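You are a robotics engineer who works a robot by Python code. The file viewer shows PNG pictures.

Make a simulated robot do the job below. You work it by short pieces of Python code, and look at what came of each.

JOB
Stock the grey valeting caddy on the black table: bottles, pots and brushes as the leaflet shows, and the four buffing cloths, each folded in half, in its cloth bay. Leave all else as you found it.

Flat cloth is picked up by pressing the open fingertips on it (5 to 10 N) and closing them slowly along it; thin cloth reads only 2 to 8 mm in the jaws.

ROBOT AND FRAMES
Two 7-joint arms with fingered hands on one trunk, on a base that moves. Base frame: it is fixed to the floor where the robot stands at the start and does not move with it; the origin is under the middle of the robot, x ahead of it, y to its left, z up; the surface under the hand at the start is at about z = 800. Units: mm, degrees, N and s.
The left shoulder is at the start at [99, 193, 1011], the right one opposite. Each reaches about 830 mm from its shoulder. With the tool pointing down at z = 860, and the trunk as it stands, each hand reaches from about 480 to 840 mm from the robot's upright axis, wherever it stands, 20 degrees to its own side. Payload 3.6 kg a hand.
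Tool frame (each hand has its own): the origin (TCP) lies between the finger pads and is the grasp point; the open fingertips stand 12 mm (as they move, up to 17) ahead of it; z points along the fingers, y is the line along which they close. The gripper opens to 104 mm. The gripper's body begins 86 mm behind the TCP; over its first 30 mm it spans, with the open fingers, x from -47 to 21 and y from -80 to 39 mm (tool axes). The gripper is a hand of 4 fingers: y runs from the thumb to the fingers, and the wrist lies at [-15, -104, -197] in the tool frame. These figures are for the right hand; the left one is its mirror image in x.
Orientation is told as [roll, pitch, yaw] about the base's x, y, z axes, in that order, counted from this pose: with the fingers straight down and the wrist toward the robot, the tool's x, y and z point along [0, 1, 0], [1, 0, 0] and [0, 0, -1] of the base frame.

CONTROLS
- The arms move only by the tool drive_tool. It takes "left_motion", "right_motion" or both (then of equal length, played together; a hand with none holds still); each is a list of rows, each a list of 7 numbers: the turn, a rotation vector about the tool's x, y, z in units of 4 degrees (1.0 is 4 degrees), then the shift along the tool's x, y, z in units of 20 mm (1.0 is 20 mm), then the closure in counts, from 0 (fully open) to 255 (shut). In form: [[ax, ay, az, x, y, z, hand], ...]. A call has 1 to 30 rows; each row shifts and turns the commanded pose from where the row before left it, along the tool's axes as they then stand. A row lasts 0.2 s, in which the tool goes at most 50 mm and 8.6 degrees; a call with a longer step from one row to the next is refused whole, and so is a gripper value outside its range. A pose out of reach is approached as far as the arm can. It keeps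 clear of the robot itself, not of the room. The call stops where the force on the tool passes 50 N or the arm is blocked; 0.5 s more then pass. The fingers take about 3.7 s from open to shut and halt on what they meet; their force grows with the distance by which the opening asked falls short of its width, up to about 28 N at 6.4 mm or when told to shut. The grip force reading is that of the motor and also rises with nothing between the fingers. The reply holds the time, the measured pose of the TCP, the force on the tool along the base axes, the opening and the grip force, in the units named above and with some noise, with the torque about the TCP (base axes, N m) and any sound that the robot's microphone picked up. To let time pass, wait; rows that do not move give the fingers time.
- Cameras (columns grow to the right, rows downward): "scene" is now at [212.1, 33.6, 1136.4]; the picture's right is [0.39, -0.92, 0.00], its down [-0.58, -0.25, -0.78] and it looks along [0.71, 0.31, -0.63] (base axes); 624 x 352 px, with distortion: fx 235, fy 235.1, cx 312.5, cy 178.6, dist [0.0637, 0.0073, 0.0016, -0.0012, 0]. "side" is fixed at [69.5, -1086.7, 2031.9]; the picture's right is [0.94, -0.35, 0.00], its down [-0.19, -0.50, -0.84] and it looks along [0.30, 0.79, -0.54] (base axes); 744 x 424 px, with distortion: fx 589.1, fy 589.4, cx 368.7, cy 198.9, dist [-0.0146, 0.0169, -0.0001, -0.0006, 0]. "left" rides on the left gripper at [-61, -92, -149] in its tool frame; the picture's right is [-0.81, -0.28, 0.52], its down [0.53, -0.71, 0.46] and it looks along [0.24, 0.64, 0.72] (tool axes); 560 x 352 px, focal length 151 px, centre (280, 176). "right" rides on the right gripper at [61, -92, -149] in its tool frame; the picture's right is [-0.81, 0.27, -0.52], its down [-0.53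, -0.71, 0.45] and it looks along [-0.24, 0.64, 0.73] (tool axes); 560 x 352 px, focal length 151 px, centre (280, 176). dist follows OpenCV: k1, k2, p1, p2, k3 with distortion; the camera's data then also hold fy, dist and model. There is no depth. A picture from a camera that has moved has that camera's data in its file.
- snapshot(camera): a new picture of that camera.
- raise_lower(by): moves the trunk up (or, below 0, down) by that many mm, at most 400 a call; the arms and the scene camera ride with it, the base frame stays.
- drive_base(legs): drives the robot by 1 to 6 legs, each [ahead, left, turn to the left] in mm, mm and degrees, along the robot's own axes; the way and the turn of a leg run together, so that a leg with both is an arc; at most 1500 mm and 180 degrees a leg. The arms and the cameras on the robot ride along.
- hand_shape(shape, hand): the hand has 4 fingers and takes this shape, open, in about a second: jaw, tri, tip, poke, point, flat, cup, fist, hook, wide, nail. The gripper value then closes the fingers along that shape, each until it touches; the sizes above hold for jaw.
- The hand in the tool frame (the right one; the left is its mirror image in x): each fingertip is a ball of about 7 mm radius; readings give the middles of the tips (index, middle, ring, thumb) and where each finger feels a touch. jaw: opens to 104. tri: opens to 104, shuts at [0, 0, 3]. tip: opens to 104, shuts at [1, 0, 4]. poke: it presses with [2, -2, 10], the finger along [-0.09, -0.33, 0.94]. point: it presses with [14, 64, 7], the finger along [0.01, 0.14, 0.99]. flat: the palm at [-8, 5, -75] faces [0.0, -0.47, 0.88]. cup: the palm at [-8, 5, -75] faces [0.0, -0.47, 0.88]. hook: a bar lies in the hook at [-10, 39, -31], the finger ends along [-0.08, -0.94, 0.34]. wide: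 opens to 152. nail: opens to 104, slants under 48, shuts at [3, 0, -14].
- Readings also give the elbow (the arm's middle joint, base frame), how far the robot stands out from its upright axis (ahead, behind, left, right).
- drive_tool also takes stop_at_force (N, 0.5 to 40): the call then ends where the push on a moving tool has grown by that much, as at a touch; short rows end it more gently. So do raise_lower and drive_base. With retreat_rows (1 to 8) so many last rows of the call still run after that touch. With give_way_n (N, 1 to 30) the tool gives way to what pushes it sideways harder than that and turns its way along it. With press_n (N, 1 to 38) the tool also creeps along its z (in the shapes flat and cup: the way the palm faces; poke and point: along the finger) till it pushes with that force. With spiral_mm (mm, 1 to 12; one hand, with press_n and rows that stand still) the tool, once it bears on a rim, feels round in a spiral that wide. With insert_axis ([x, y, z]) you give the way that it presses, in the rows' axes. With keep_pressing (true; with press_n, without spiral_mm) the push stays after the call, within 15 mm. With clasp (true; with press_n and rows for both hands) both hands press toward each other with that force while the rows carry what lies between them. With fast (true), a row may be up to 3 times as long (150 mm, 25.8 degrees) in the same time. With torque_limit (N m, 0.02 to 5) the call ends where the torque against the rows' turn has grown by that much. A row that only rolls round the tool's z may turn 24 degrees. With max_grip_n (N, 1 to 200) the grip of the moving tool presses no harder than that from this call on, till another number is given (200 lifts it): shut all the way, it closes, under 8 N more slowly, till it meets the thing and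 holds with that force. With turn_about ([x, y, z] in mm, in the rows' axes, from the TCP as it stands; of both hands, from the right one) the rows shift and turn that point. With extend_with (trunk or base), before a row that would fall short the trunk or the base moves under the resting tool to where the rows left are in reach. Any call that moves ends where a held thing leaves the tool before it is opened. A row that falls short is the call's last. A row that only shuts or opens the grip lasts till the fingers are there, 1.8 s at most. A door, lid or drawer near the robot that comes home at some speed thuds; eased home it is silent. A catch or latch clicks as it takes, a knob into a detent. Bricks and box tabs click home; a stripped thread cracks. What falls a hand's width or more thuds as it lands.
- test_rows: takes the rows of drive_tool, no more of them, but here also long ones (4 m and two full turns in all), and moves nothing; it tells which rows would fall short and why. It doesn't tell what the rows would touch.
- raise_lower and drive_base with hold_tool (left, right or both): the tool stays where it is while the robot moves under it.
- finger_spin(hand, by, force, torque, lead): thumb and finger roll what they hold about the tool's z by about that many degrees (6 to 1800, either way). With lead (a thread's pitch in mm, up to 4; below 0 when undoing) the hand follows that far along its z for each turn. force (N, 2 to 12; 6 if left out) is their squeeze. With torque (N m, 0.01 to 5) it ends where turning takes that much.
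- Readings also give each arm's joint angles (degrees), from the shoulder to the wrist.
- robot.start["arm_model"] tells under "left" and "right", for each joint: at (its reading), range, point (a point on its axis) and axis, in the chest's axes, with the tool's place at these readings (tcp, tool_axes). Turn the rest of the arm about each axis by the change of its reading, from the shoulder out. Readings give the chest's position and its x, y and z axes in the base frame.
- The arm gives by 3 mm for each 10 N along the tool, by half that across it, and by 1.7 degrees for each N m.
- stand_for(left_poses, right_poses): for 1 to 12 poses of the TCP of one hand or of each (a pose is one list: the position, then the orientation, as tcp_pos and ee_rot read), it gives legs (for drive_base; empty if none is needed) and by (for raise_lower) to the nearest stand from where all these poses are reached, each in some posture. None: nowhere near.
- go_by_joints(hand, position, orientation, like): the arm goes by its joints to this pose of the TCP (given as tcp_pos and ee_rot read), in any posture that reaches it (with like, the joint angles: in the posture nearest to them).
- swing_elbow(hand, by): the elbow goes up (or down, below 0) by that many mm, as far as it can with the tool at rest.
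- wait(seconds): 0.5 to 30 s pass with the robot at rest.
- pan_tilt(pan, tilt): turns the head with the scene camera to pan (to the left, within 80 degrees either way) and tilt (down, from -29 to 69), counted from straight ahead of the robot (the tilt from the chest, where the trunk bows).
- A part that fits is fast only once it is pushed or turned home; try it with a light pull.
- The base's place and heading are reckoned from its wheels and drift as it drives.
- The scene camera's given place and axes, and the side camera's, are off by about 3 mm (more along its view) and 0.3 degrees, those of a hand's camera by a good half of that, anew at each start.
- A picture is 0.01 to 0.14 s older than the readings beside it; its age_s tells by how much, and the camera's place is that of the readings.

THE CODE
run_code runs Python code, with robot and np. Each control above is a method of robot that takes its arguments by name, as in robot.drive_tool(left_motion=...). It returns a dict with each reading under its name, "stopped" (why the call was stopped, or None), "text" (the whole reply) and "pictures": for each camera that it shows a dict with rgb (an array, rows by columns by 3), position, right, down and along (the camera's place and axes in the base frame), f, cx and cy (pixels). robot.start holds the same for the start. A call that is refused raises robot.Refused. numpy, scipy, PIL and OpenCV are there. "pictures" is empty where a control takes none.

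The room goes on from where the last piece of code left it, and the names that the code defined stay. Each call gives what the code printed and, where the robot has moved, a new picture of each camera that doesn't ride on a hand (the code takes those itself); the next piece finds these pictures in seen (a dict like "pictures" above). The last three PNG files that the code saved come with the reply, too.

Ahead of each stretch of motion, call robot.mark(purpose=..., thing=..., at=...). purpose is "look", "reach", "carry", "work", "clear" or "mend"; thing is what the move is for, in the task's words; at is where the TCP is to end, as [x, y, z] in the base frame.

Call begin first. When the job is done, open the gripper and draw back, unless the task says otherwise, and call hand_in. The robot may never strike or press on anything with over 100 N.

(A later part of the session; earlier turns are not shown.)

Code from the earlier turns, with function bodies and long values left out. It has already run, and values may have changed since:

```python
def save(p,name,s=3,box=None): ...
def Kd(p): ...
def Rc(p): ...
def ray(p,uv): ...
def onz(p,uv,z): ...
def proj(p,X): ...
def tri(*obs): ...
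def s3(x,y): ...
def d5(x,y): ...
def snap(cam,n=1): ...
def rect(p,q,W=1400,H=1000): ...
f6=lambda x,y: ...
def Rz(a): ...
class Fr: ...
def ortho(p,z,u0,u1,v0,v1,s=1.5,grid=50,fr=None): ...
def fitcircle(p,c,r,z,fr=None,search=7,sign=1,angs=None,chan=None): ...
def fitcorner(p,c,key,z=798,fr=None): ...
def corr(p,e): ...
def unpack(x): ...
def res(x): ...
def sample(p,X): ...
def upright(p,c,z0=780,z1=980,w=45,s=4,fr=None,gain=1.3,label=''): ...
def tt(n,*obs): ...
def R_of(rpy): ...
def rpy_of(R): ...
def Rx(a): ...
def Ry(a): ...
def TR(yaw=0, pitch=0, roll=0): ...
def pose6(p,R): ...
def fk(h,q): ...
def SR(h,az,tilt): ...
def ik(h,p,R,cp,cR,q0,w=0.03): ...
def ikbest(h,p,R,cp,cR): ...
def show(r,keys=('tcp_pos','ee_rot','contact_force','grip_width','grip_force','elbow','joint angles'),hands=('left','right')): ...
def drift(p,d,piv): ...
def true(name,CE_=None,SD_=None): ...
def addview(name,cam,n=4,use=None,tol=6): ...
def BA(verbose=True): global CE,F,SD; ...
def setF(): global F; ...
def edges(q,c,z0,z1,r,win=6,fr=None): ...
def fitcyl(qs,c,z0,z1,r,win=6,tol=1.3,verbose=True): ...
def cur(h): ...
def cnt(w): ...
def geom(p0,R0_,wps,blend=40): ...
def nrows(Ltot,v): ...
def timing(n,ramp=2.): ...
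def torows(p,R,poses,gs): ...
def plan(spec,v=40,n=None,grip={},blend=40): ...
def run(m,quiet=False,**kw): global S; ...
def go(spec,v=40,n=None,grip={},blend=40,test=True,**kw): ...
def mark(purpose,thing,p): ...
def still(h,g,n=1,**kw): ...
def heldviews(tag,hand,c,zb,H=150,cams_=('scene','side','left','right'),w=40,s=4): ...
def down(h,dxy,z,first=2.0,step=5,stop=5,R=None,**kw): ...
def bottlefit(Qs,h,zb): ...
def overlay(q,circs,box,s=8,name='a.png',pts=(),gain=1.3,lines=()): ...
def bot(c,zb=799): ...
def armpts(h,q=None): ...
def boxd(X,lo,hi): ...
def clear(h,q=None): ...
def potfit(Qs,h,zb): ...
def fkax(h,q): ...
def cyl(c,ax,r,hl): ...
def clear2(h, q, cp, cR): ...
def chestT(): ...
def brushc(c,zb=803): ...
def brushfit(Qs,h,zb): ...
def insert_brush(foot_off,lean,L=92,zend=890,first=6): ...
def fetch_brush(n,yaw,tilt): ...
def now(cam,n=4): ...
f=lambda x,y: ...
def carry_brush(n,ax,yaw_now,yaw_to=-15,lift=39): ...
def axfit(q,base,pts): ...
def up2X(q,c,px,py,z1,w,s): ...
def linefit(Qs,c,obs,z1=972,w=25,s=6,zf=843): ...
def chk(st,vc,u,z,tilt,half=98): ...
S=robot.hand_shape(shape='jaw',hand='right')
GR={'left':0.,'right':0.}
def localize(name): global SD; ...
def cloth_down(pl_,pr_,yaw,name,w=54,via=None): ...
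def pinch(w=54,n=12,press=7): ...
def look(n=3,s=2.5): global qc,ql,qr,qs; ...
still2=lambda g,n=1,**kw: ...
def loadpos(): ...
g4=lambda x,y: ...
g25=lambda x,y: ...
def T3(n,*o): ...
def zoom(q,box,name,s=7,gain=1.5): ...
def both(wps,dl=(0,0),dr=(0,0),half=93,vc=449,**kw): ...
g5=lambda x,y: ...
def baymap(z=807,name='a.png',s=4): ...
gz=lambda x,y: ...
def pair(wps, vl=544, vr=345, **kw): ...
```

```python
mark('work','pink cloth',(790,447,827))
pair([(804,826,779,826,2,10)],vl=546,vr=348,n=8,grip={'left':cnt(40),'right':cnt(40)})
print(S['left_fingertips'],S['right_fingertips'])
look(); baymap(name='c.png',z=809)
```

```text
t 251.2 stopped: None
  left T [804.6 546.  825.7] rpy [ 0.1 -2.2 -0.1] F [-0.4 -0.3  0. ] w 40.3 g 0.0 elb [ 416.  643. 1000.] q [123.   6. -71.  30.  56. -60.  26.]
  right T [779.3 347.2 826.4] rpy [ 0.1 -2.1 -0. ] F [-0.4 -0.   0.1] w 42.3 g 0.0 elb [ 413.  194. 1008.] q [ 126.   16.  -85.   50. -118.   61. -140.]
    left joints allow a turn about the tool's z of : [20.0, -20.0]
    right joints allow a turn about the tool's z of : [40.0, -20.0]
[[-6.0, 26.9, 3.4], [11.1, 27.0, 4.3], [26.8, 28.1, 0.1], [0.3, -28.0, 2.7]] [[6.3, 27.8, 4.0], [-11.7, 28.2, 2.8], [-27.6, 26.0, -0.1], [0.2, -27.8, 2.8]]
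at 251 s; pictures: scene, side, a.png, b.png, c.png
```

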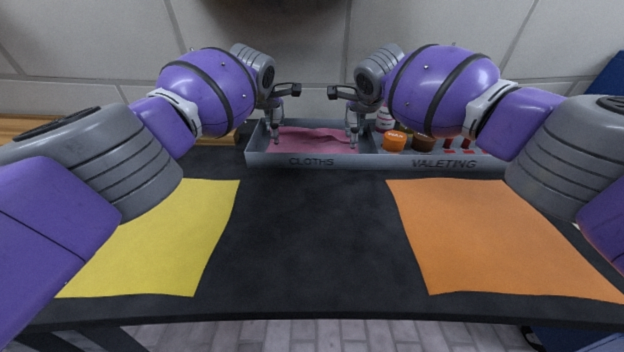

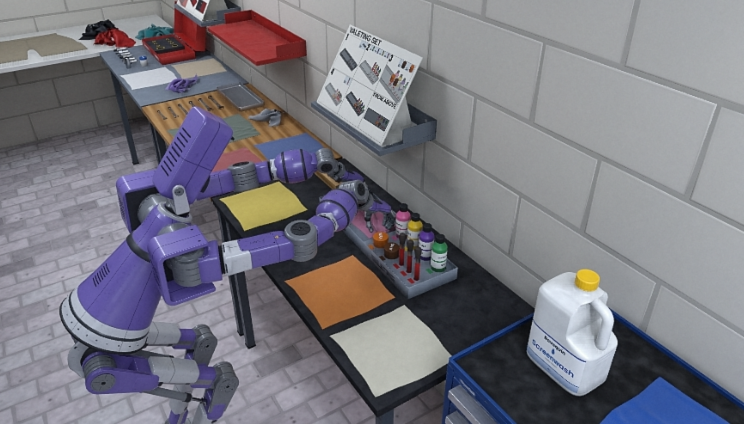

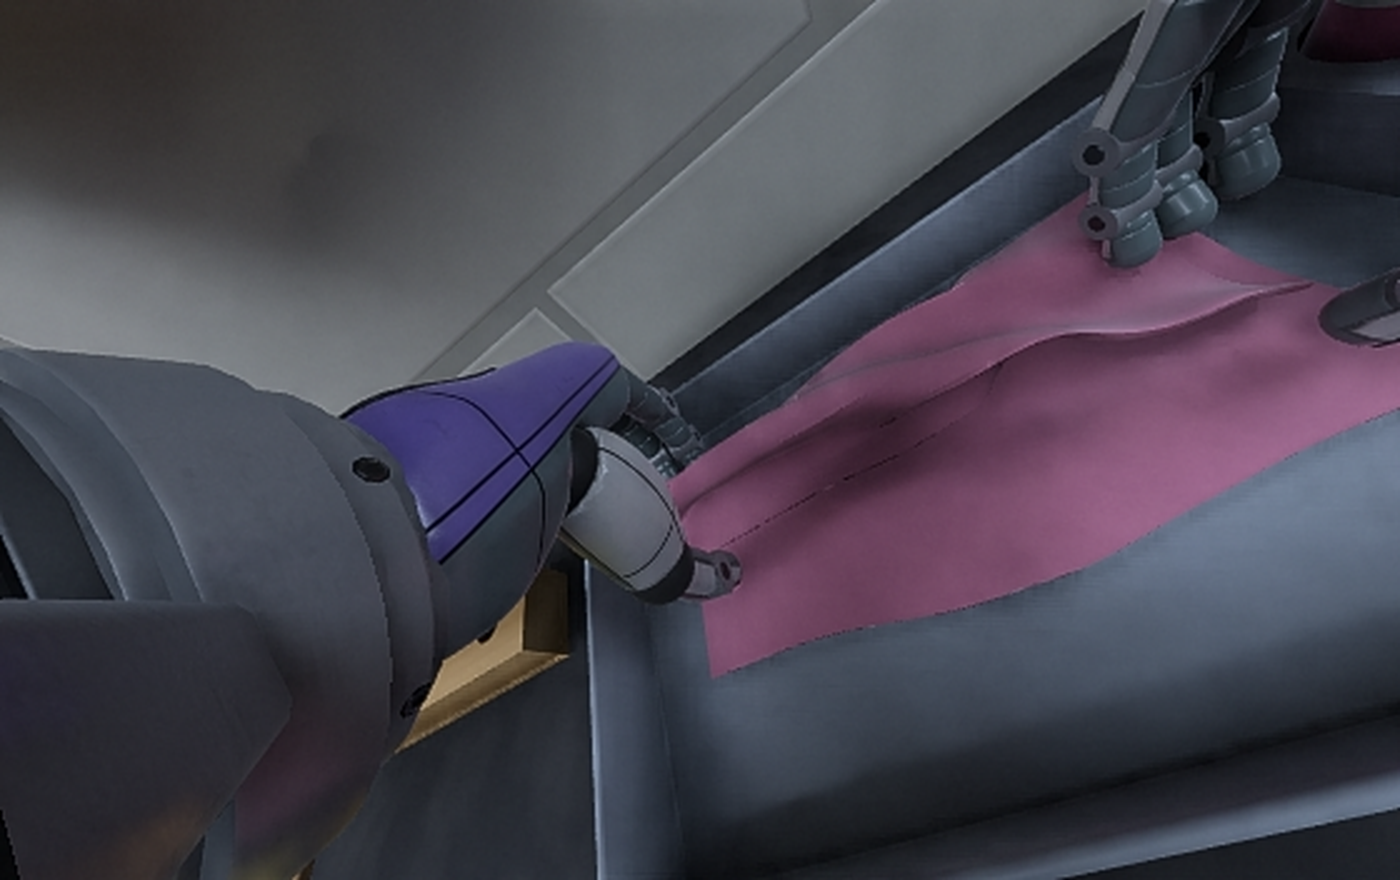

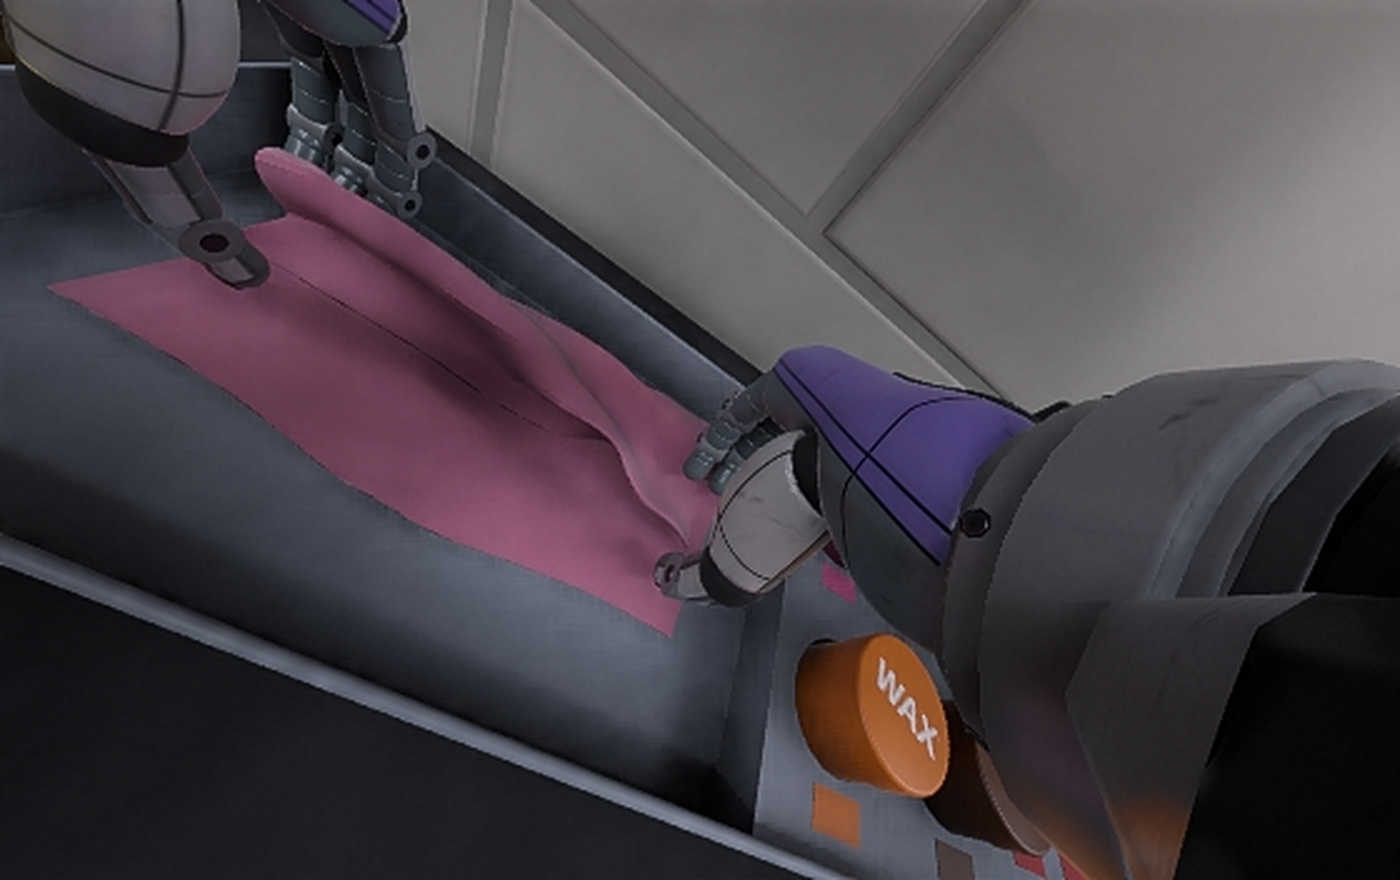

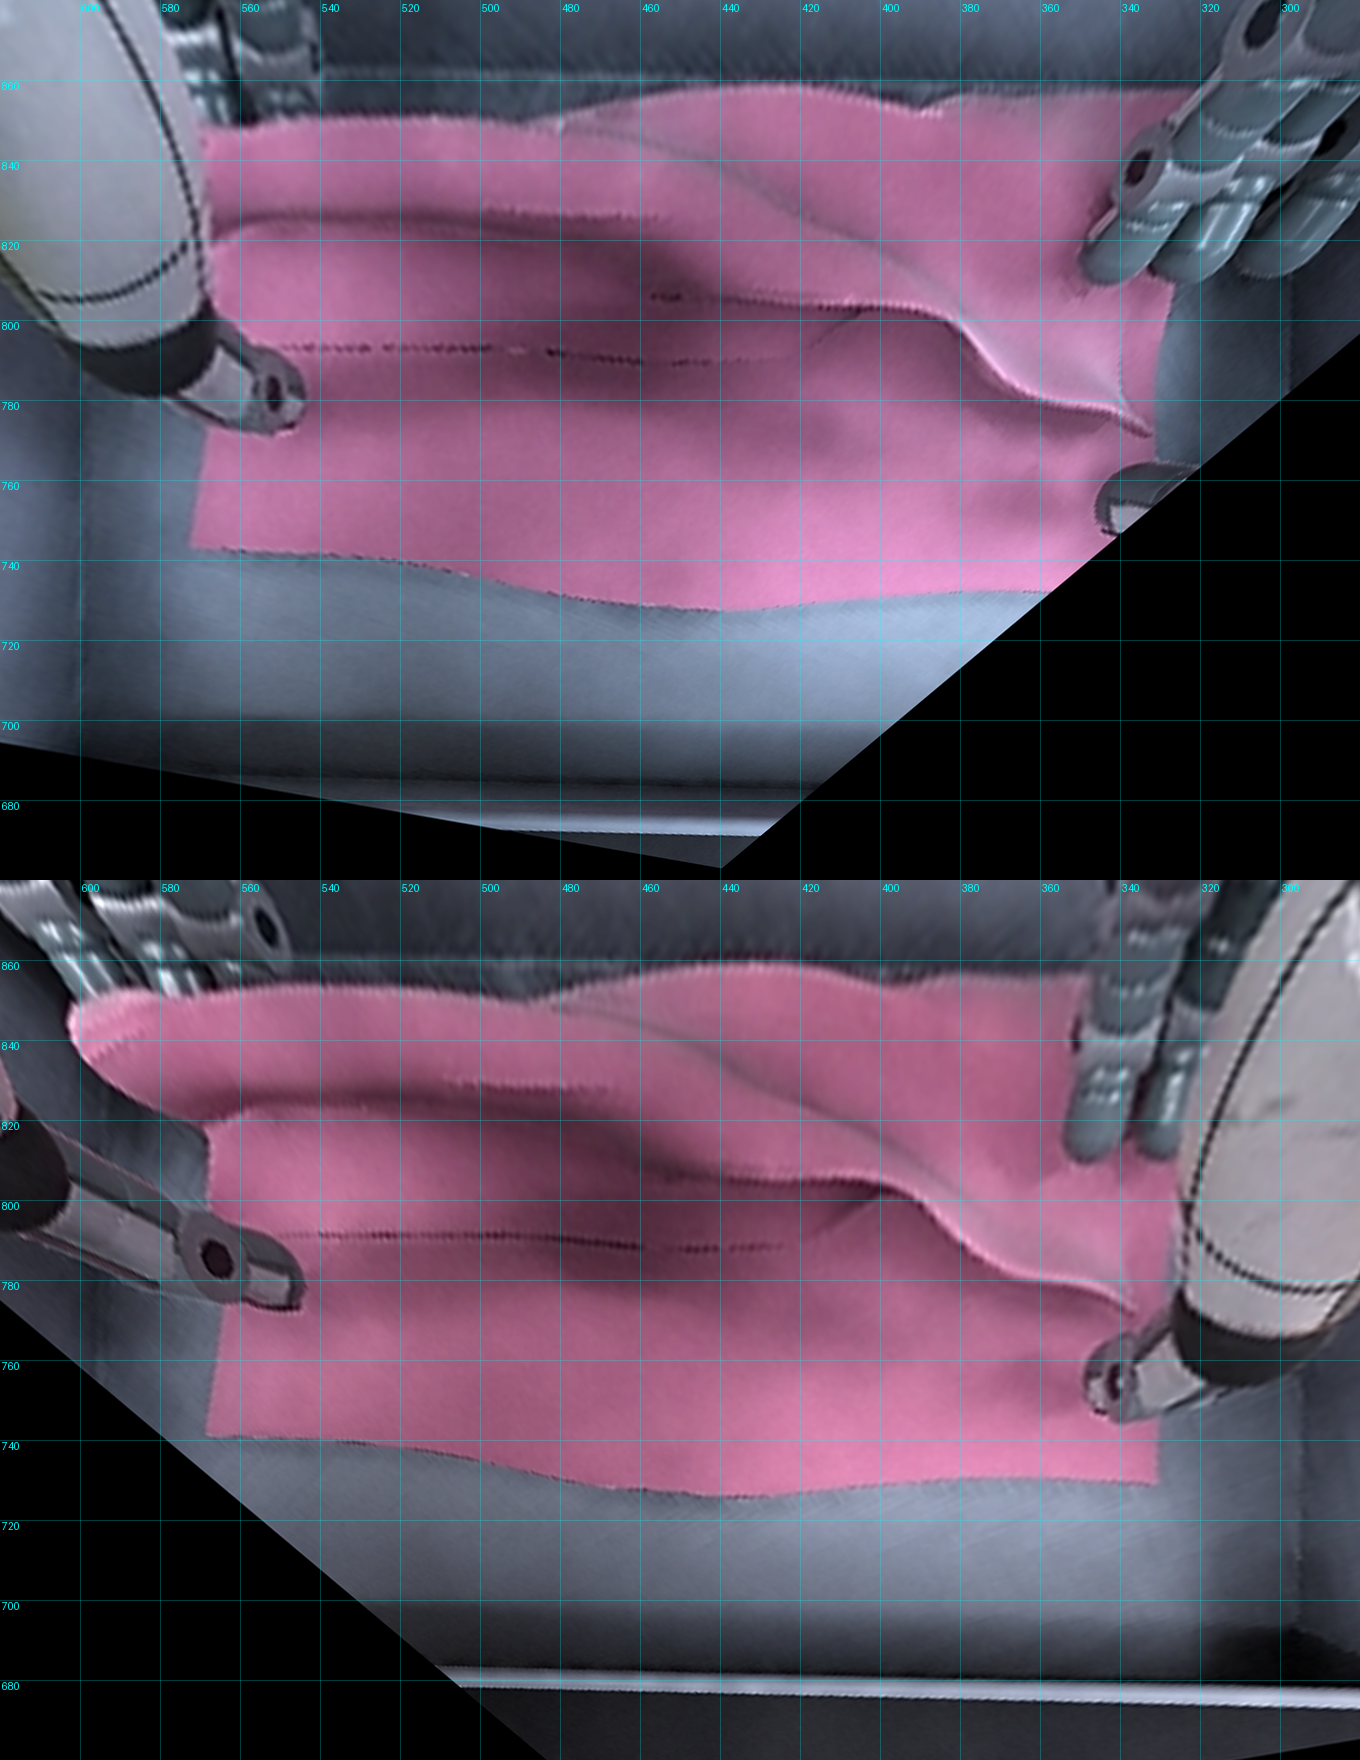

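```python
mark('mend','pink cloth',(815,546,820))
go({'left':[((815,548,824),TR(0,-3))]},n=6,grip={'left':cnt(14)})
print(S['left_fingertips'])
still('left',GR['left'],5,press_n=4)
loadpos()
look()
```

```text
t 252.8 stopped: None
  left T [814.3 548.  823.9] rpy [-0.1 -2.7 -0.2] F [-0.3 -0.5  0.3] w 10.4 g 4.4 elb [ 414.  603. 1014.] q [127.  -2. -83.  12.  72. -53.  17.]
    left joints allow a turn about the tool's z of : [0.0, 0.0]
[[-5.6, 9.8, 3.2], [11.7, 10.1, 3.1], [27.1, 8.1, 0.3], [-0.8, -5.5, 0.0]]
t 254.3 stopped: None
  left T [814.4 547.9 820.3] rpy [ 0.  -2.8 -0.2] F [ 0.1 -0.2  4.3] w 6.4 g 0.8 elb [ 414.  602. 1012.] q [126.  -2. -82.  12.  72. -52.  17.]
    left_mean force : [-0.03, -0.27, 2.15]
    right_mean force : [-0.41, -0.3, -0.41]
    left joints allow a turn about the tool's z of : [0.0, 0.0]
left load at du 16 dv 18 [[-6.9, 9.5, 3.9], [11.7, 10.1, 3.1], [27.3, 5.0, -0.3], [-0.1, -11.2, 3.4]] None
right load at du -399 dv 46 [[6.3, 27.8, 4.0], [-11.7, 28.2, 2.8], [-27.6, 26.0, -0.1], [0.2, -27.8, 2.8]] None
at 254 s; pictures: scene, side, a.png, b.png
```

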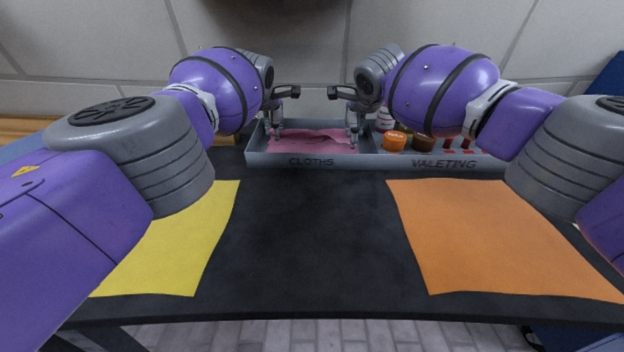

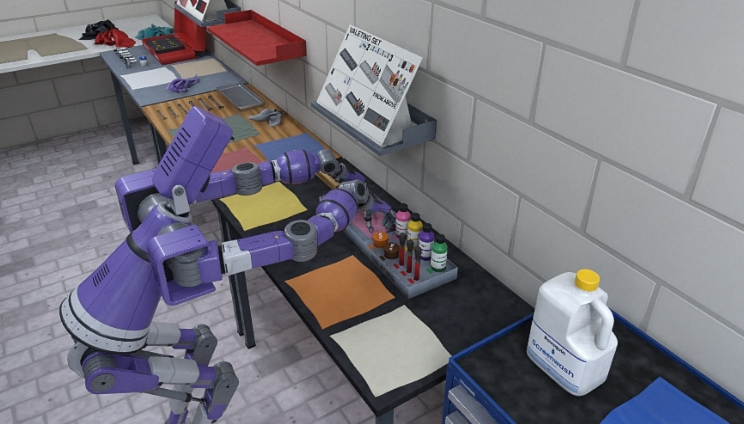

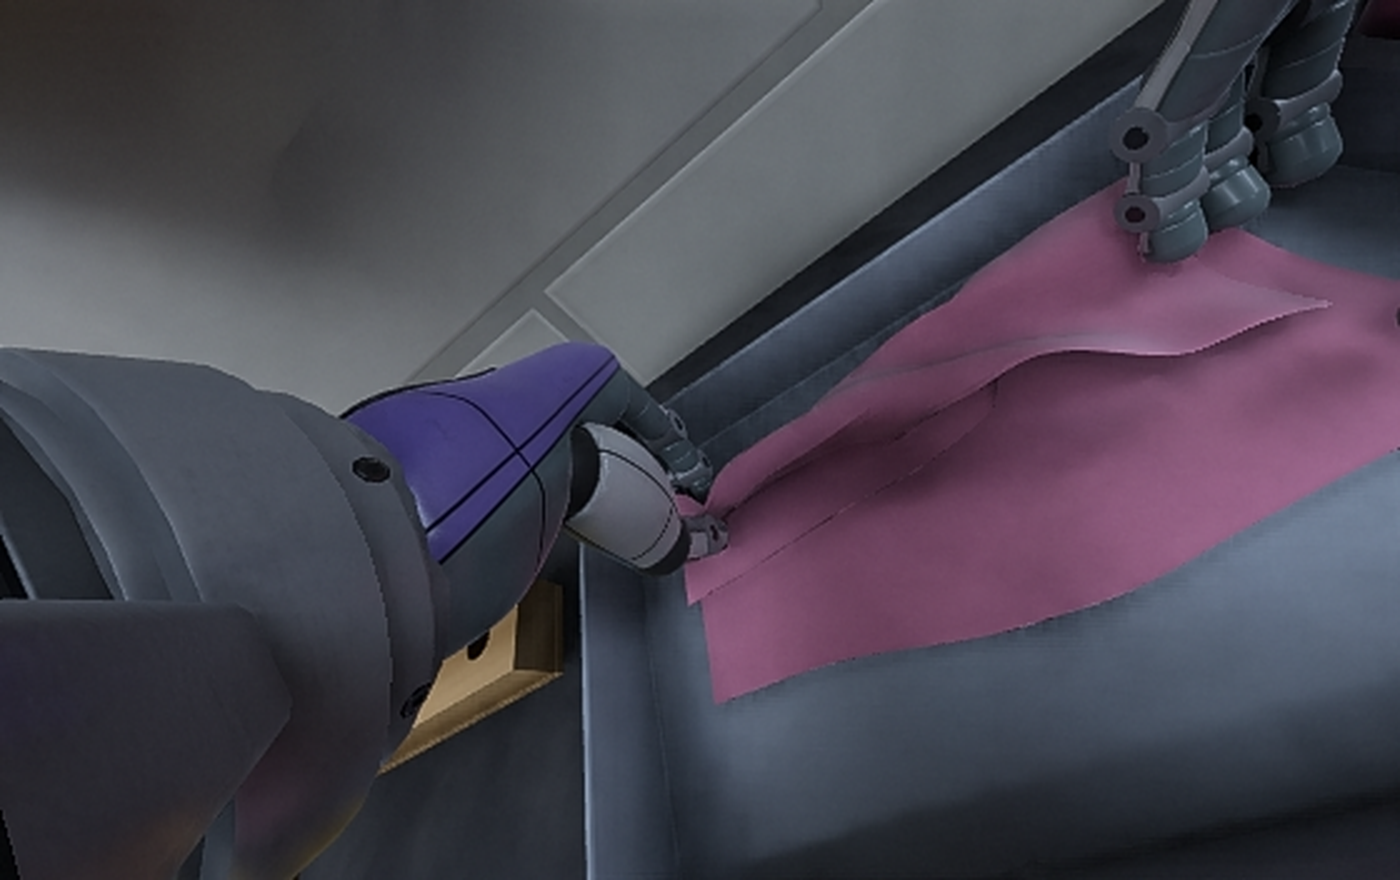

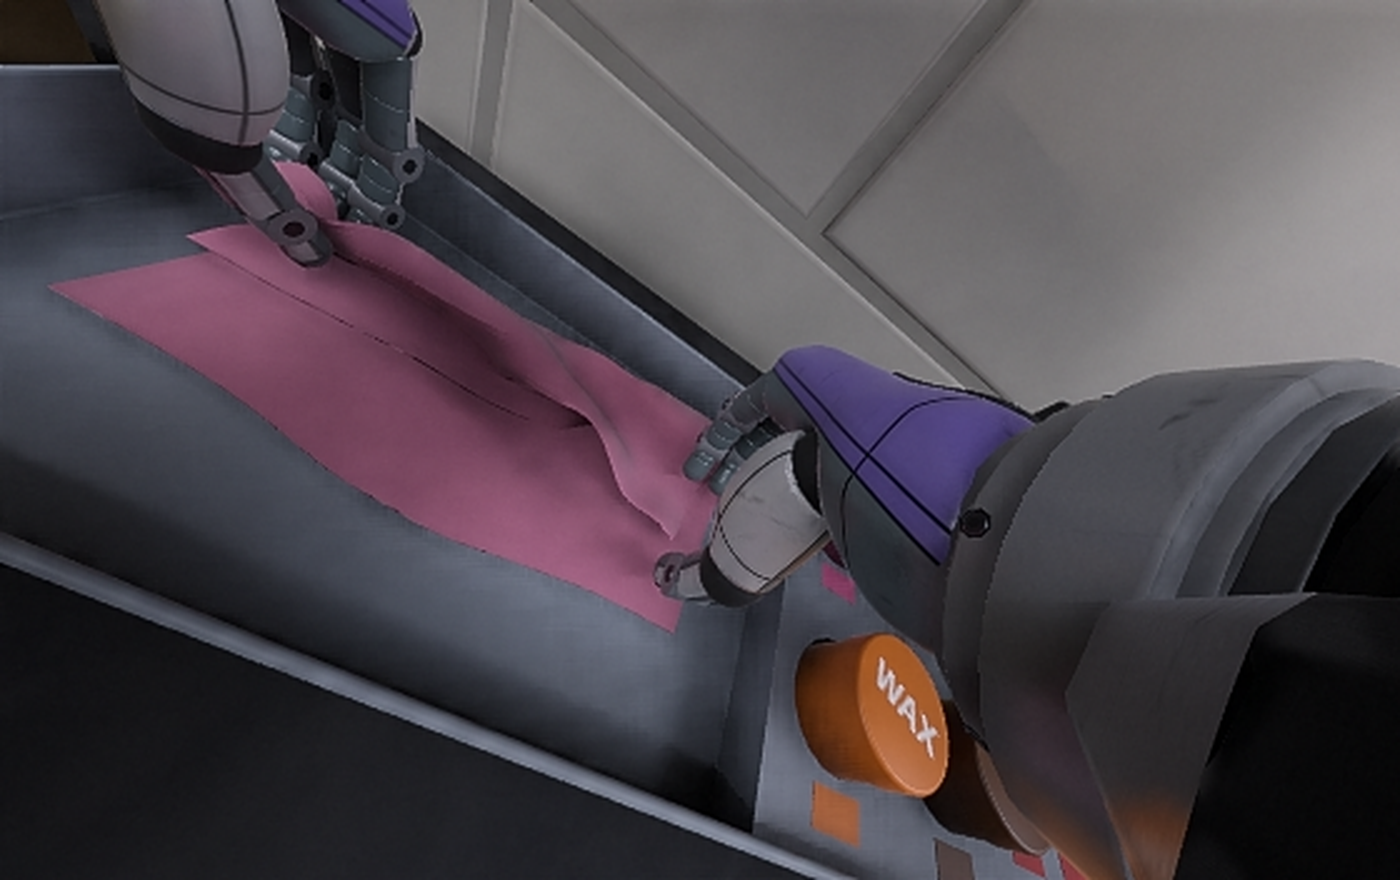

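```python
def spread(hs,w0,w1,back,n,press):
    m={}
    for h in hs:
        m[h+'_motion']=[[0,0,0,0,-back/n/20,0,cnt(w0+(w1-w0)*(i+1)/n)] for i in range(n)]+[[0,0,0,0,0,0,cnt(w1)]]*2
    return run(m,press_n=press)
mark('work','pink cloth',(797,548,820))
spread(['left'],14,72,18,13,5)
loadpos()
look(); baymap(name='c.png',z=809)
```

```text
t 257.8 stopped: None
  left T [795.4 547.4 820. ] rpy [-0.1 -2.3 -0.2] F [-1.4 -0.   5.4] w 73.1 g 0.1 elb [ 415.  669. 1007.] q [126.  11. -86.  38.  66. -57.  33.]
    left_mean force : [0.54, -0.17, 5.35]
    right_mean force : [-0.39, -0.35, -0.38]
    left joints allow a turn about the tool's z of : [20.0, -30.0]
left load at du -38 dv 15 [[-5.7, 42.8, 4.0], [10.7, 43.1, 4.0], [27.0, 43.1, 0.1], [-0.2, -48.2, 2.0]] None
right load at du -209 dv -196 [[6.3, 27.8, 4.0], [-11.7, 28.2, 2.8], [-27.6, 26.0, -0.1], [0.2, -27.8, 2.8]] None
at 258 s; pictures: scene, side, a.png, b.png, c.png
```

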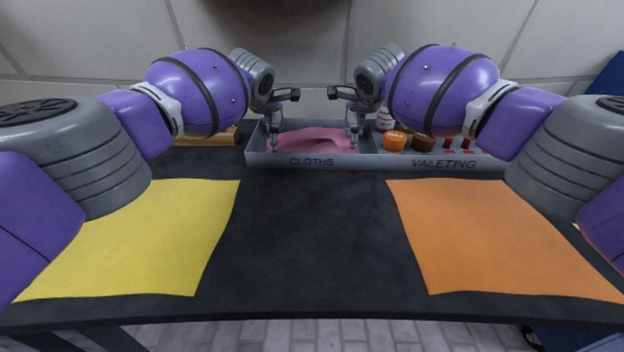

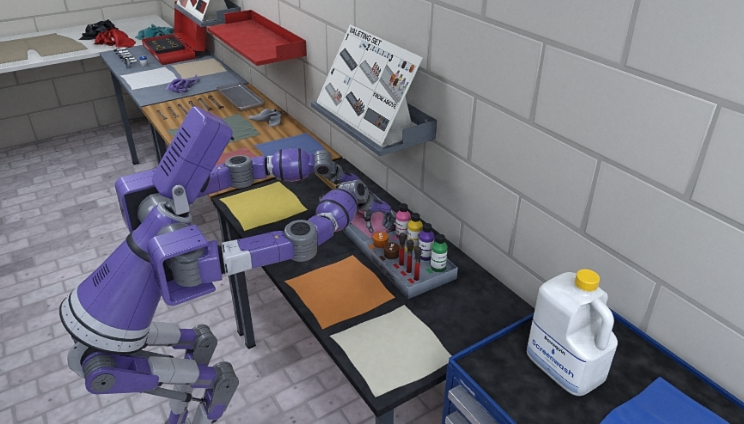

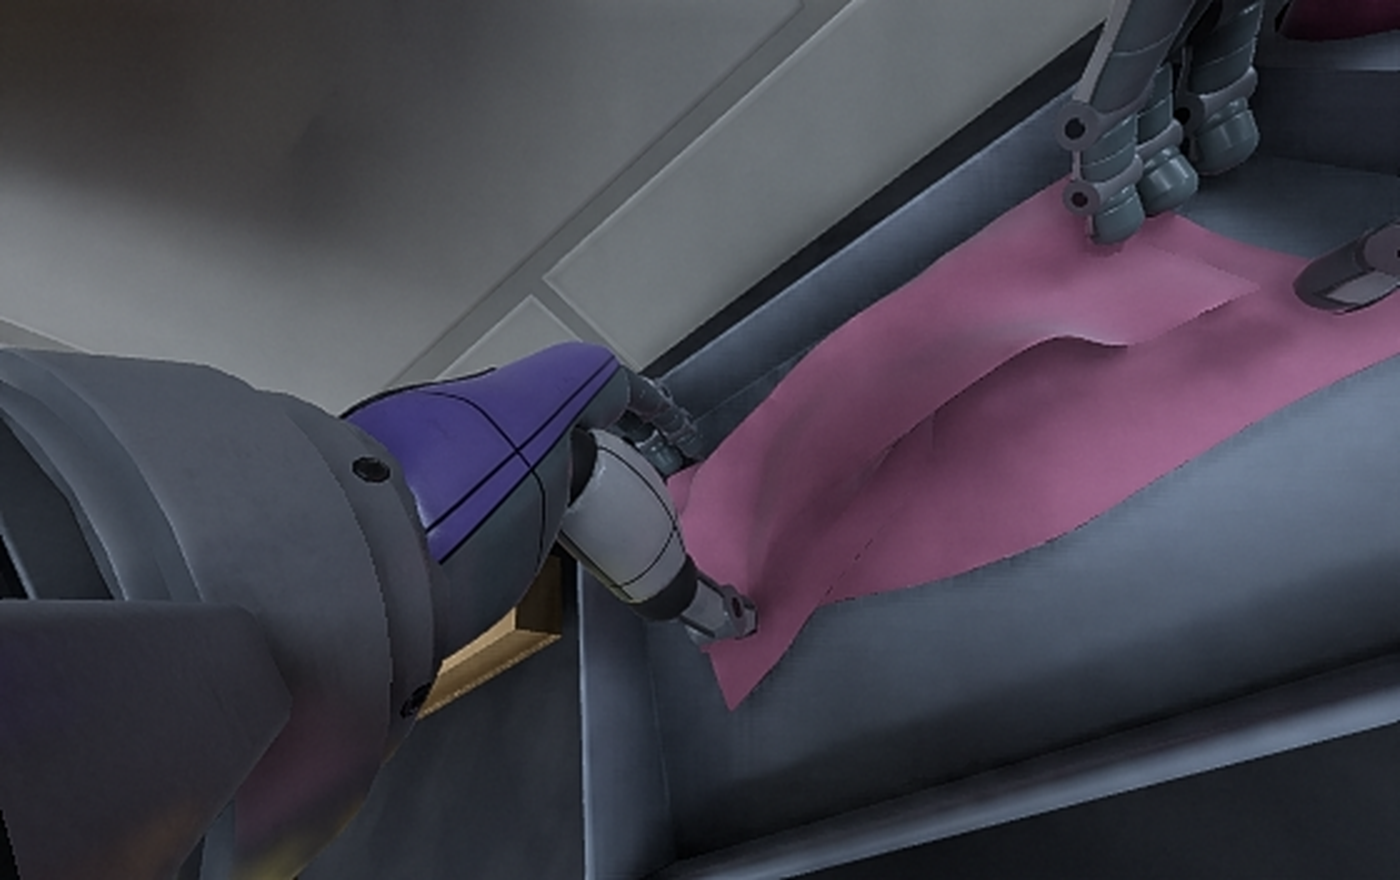

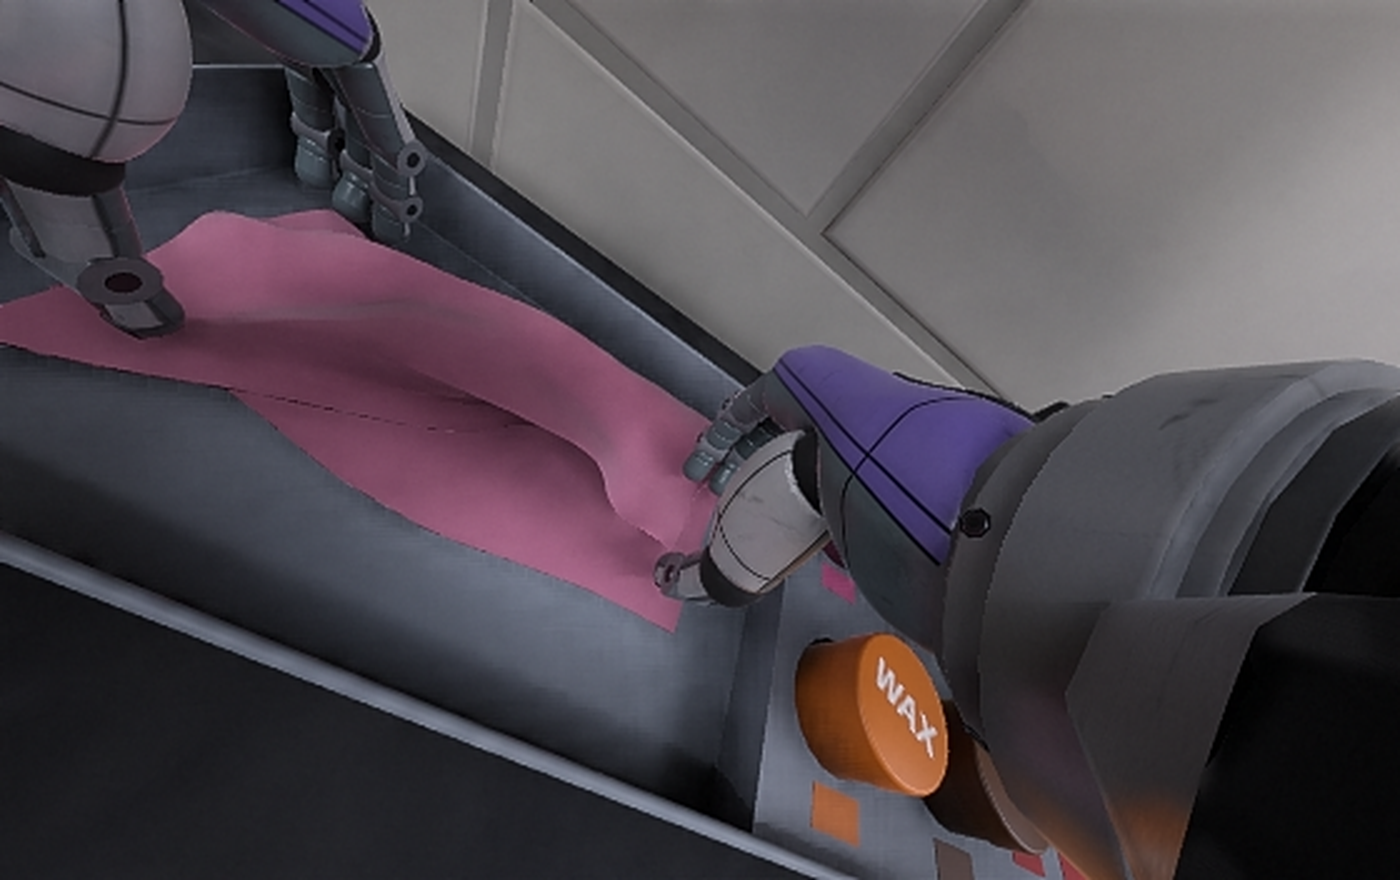

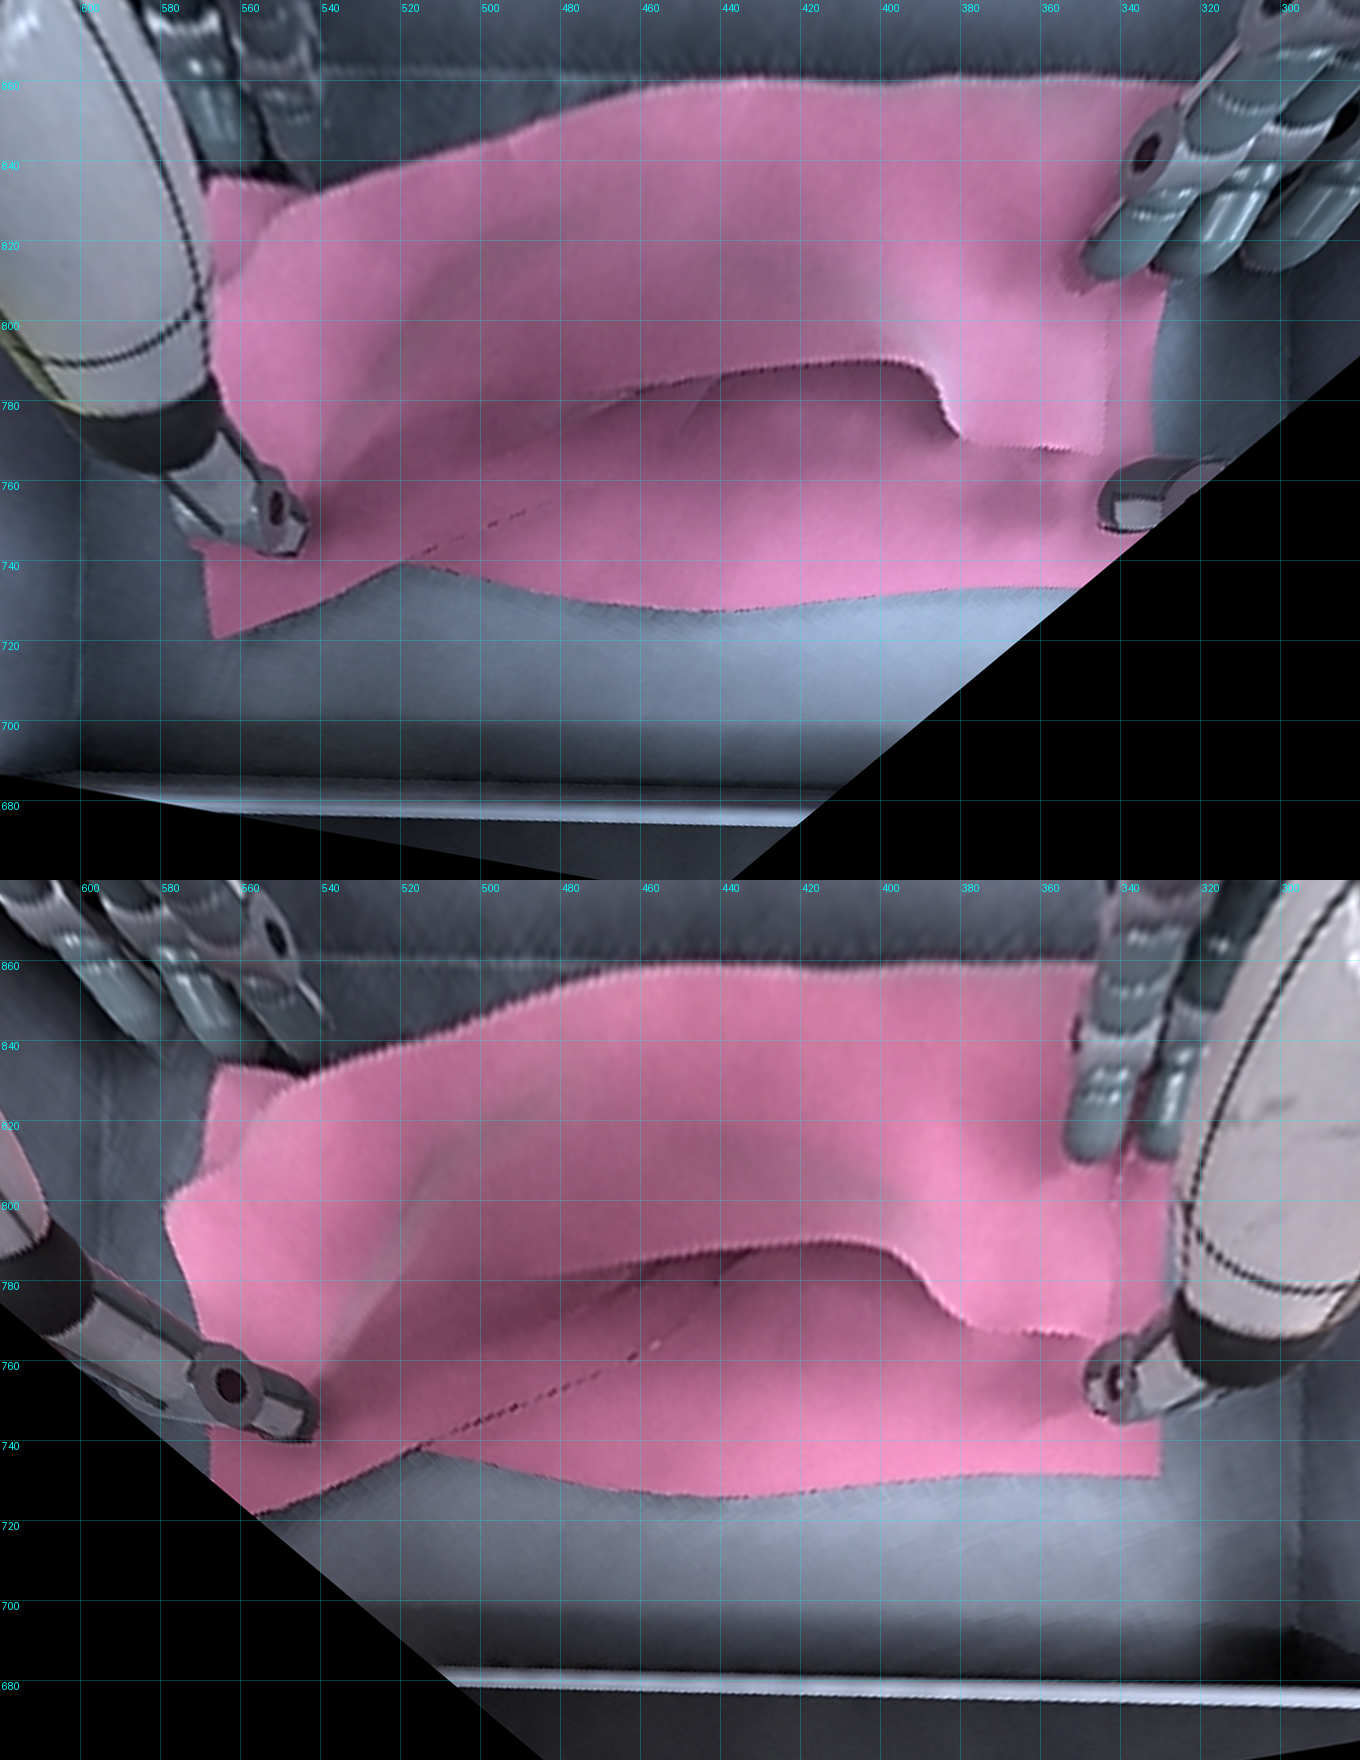

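```python
mark('mend','pink cloth',(770,343,822))
go({'right':[((790,352,833),TR(0,-5),10),((807,357,827),TR(0,-8))]},v=12)
still('right',GR['right'],4,press_n=4)
loadpos()
p,R=cur('right')
go({'right':[(p+np.array([-38,-14,0]),R)]},v=5,press_n=4)
look(); baymap(name='c.png',z=809)
```

```text
t 259.9 stopped: None
  right T [807.2 357.4 826.1] rpy [ 0.1 -7.6  0.1] F [-0.4 -0.5 -0.1] w 38.0 g 0.1 elb [ 417.  218. 1003.] q [ 125.   12.  -86.   43. -121.   54. -140.]
    right joints allow a turn about the tool's z of : [30.0, -20.0]
t 260.9 stopped: None
  right T [808.1 357.9 822.2] rpy [ 0.1 -7.6  0.1] F [-1.1 -0.1  3.5] w 39.7 g 0.1 elb [ 417.  221. 1001.] q [ 125.   12.  -86.   42. -121.   54. -141.]
    left_mean force : [-2.75, -0.65, 6.19]
    right_mean force : [-0.53, -0.47, 0.76]
    right joints allow a turn about the tool's z of : [30.0, -10.0]
left load at du -41 dv 15 [[-5.7, 42.8, 4.0], [10.7, 43.1, 4.0], [27.0, 43.1, 0.1], [0.4, -43.4, 3.2]] None
right load at du -22 dv -10 [[6.3, 27.8, 4.0], [-10.8, 27.0, 3.5], [-27.6, 26.0, -0.1], [0.0, -27.9, 3.1]] None
t 263.2 stopped: None
  right T [771.4 344.5 822.4] rpy [-0.1 -7.8  0.1] F [2.4 1.5 5.8] w 41.8 g 0.0 elb [ 406.  163. 1002.] q [ 125.   22.  -87.   63. -126.   58. -130.]
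    right joints allow a turn about the tool's z of : [60.0, -20.0]
at 263 s; pictures: scene, side, a.png, b.png, c.png
```

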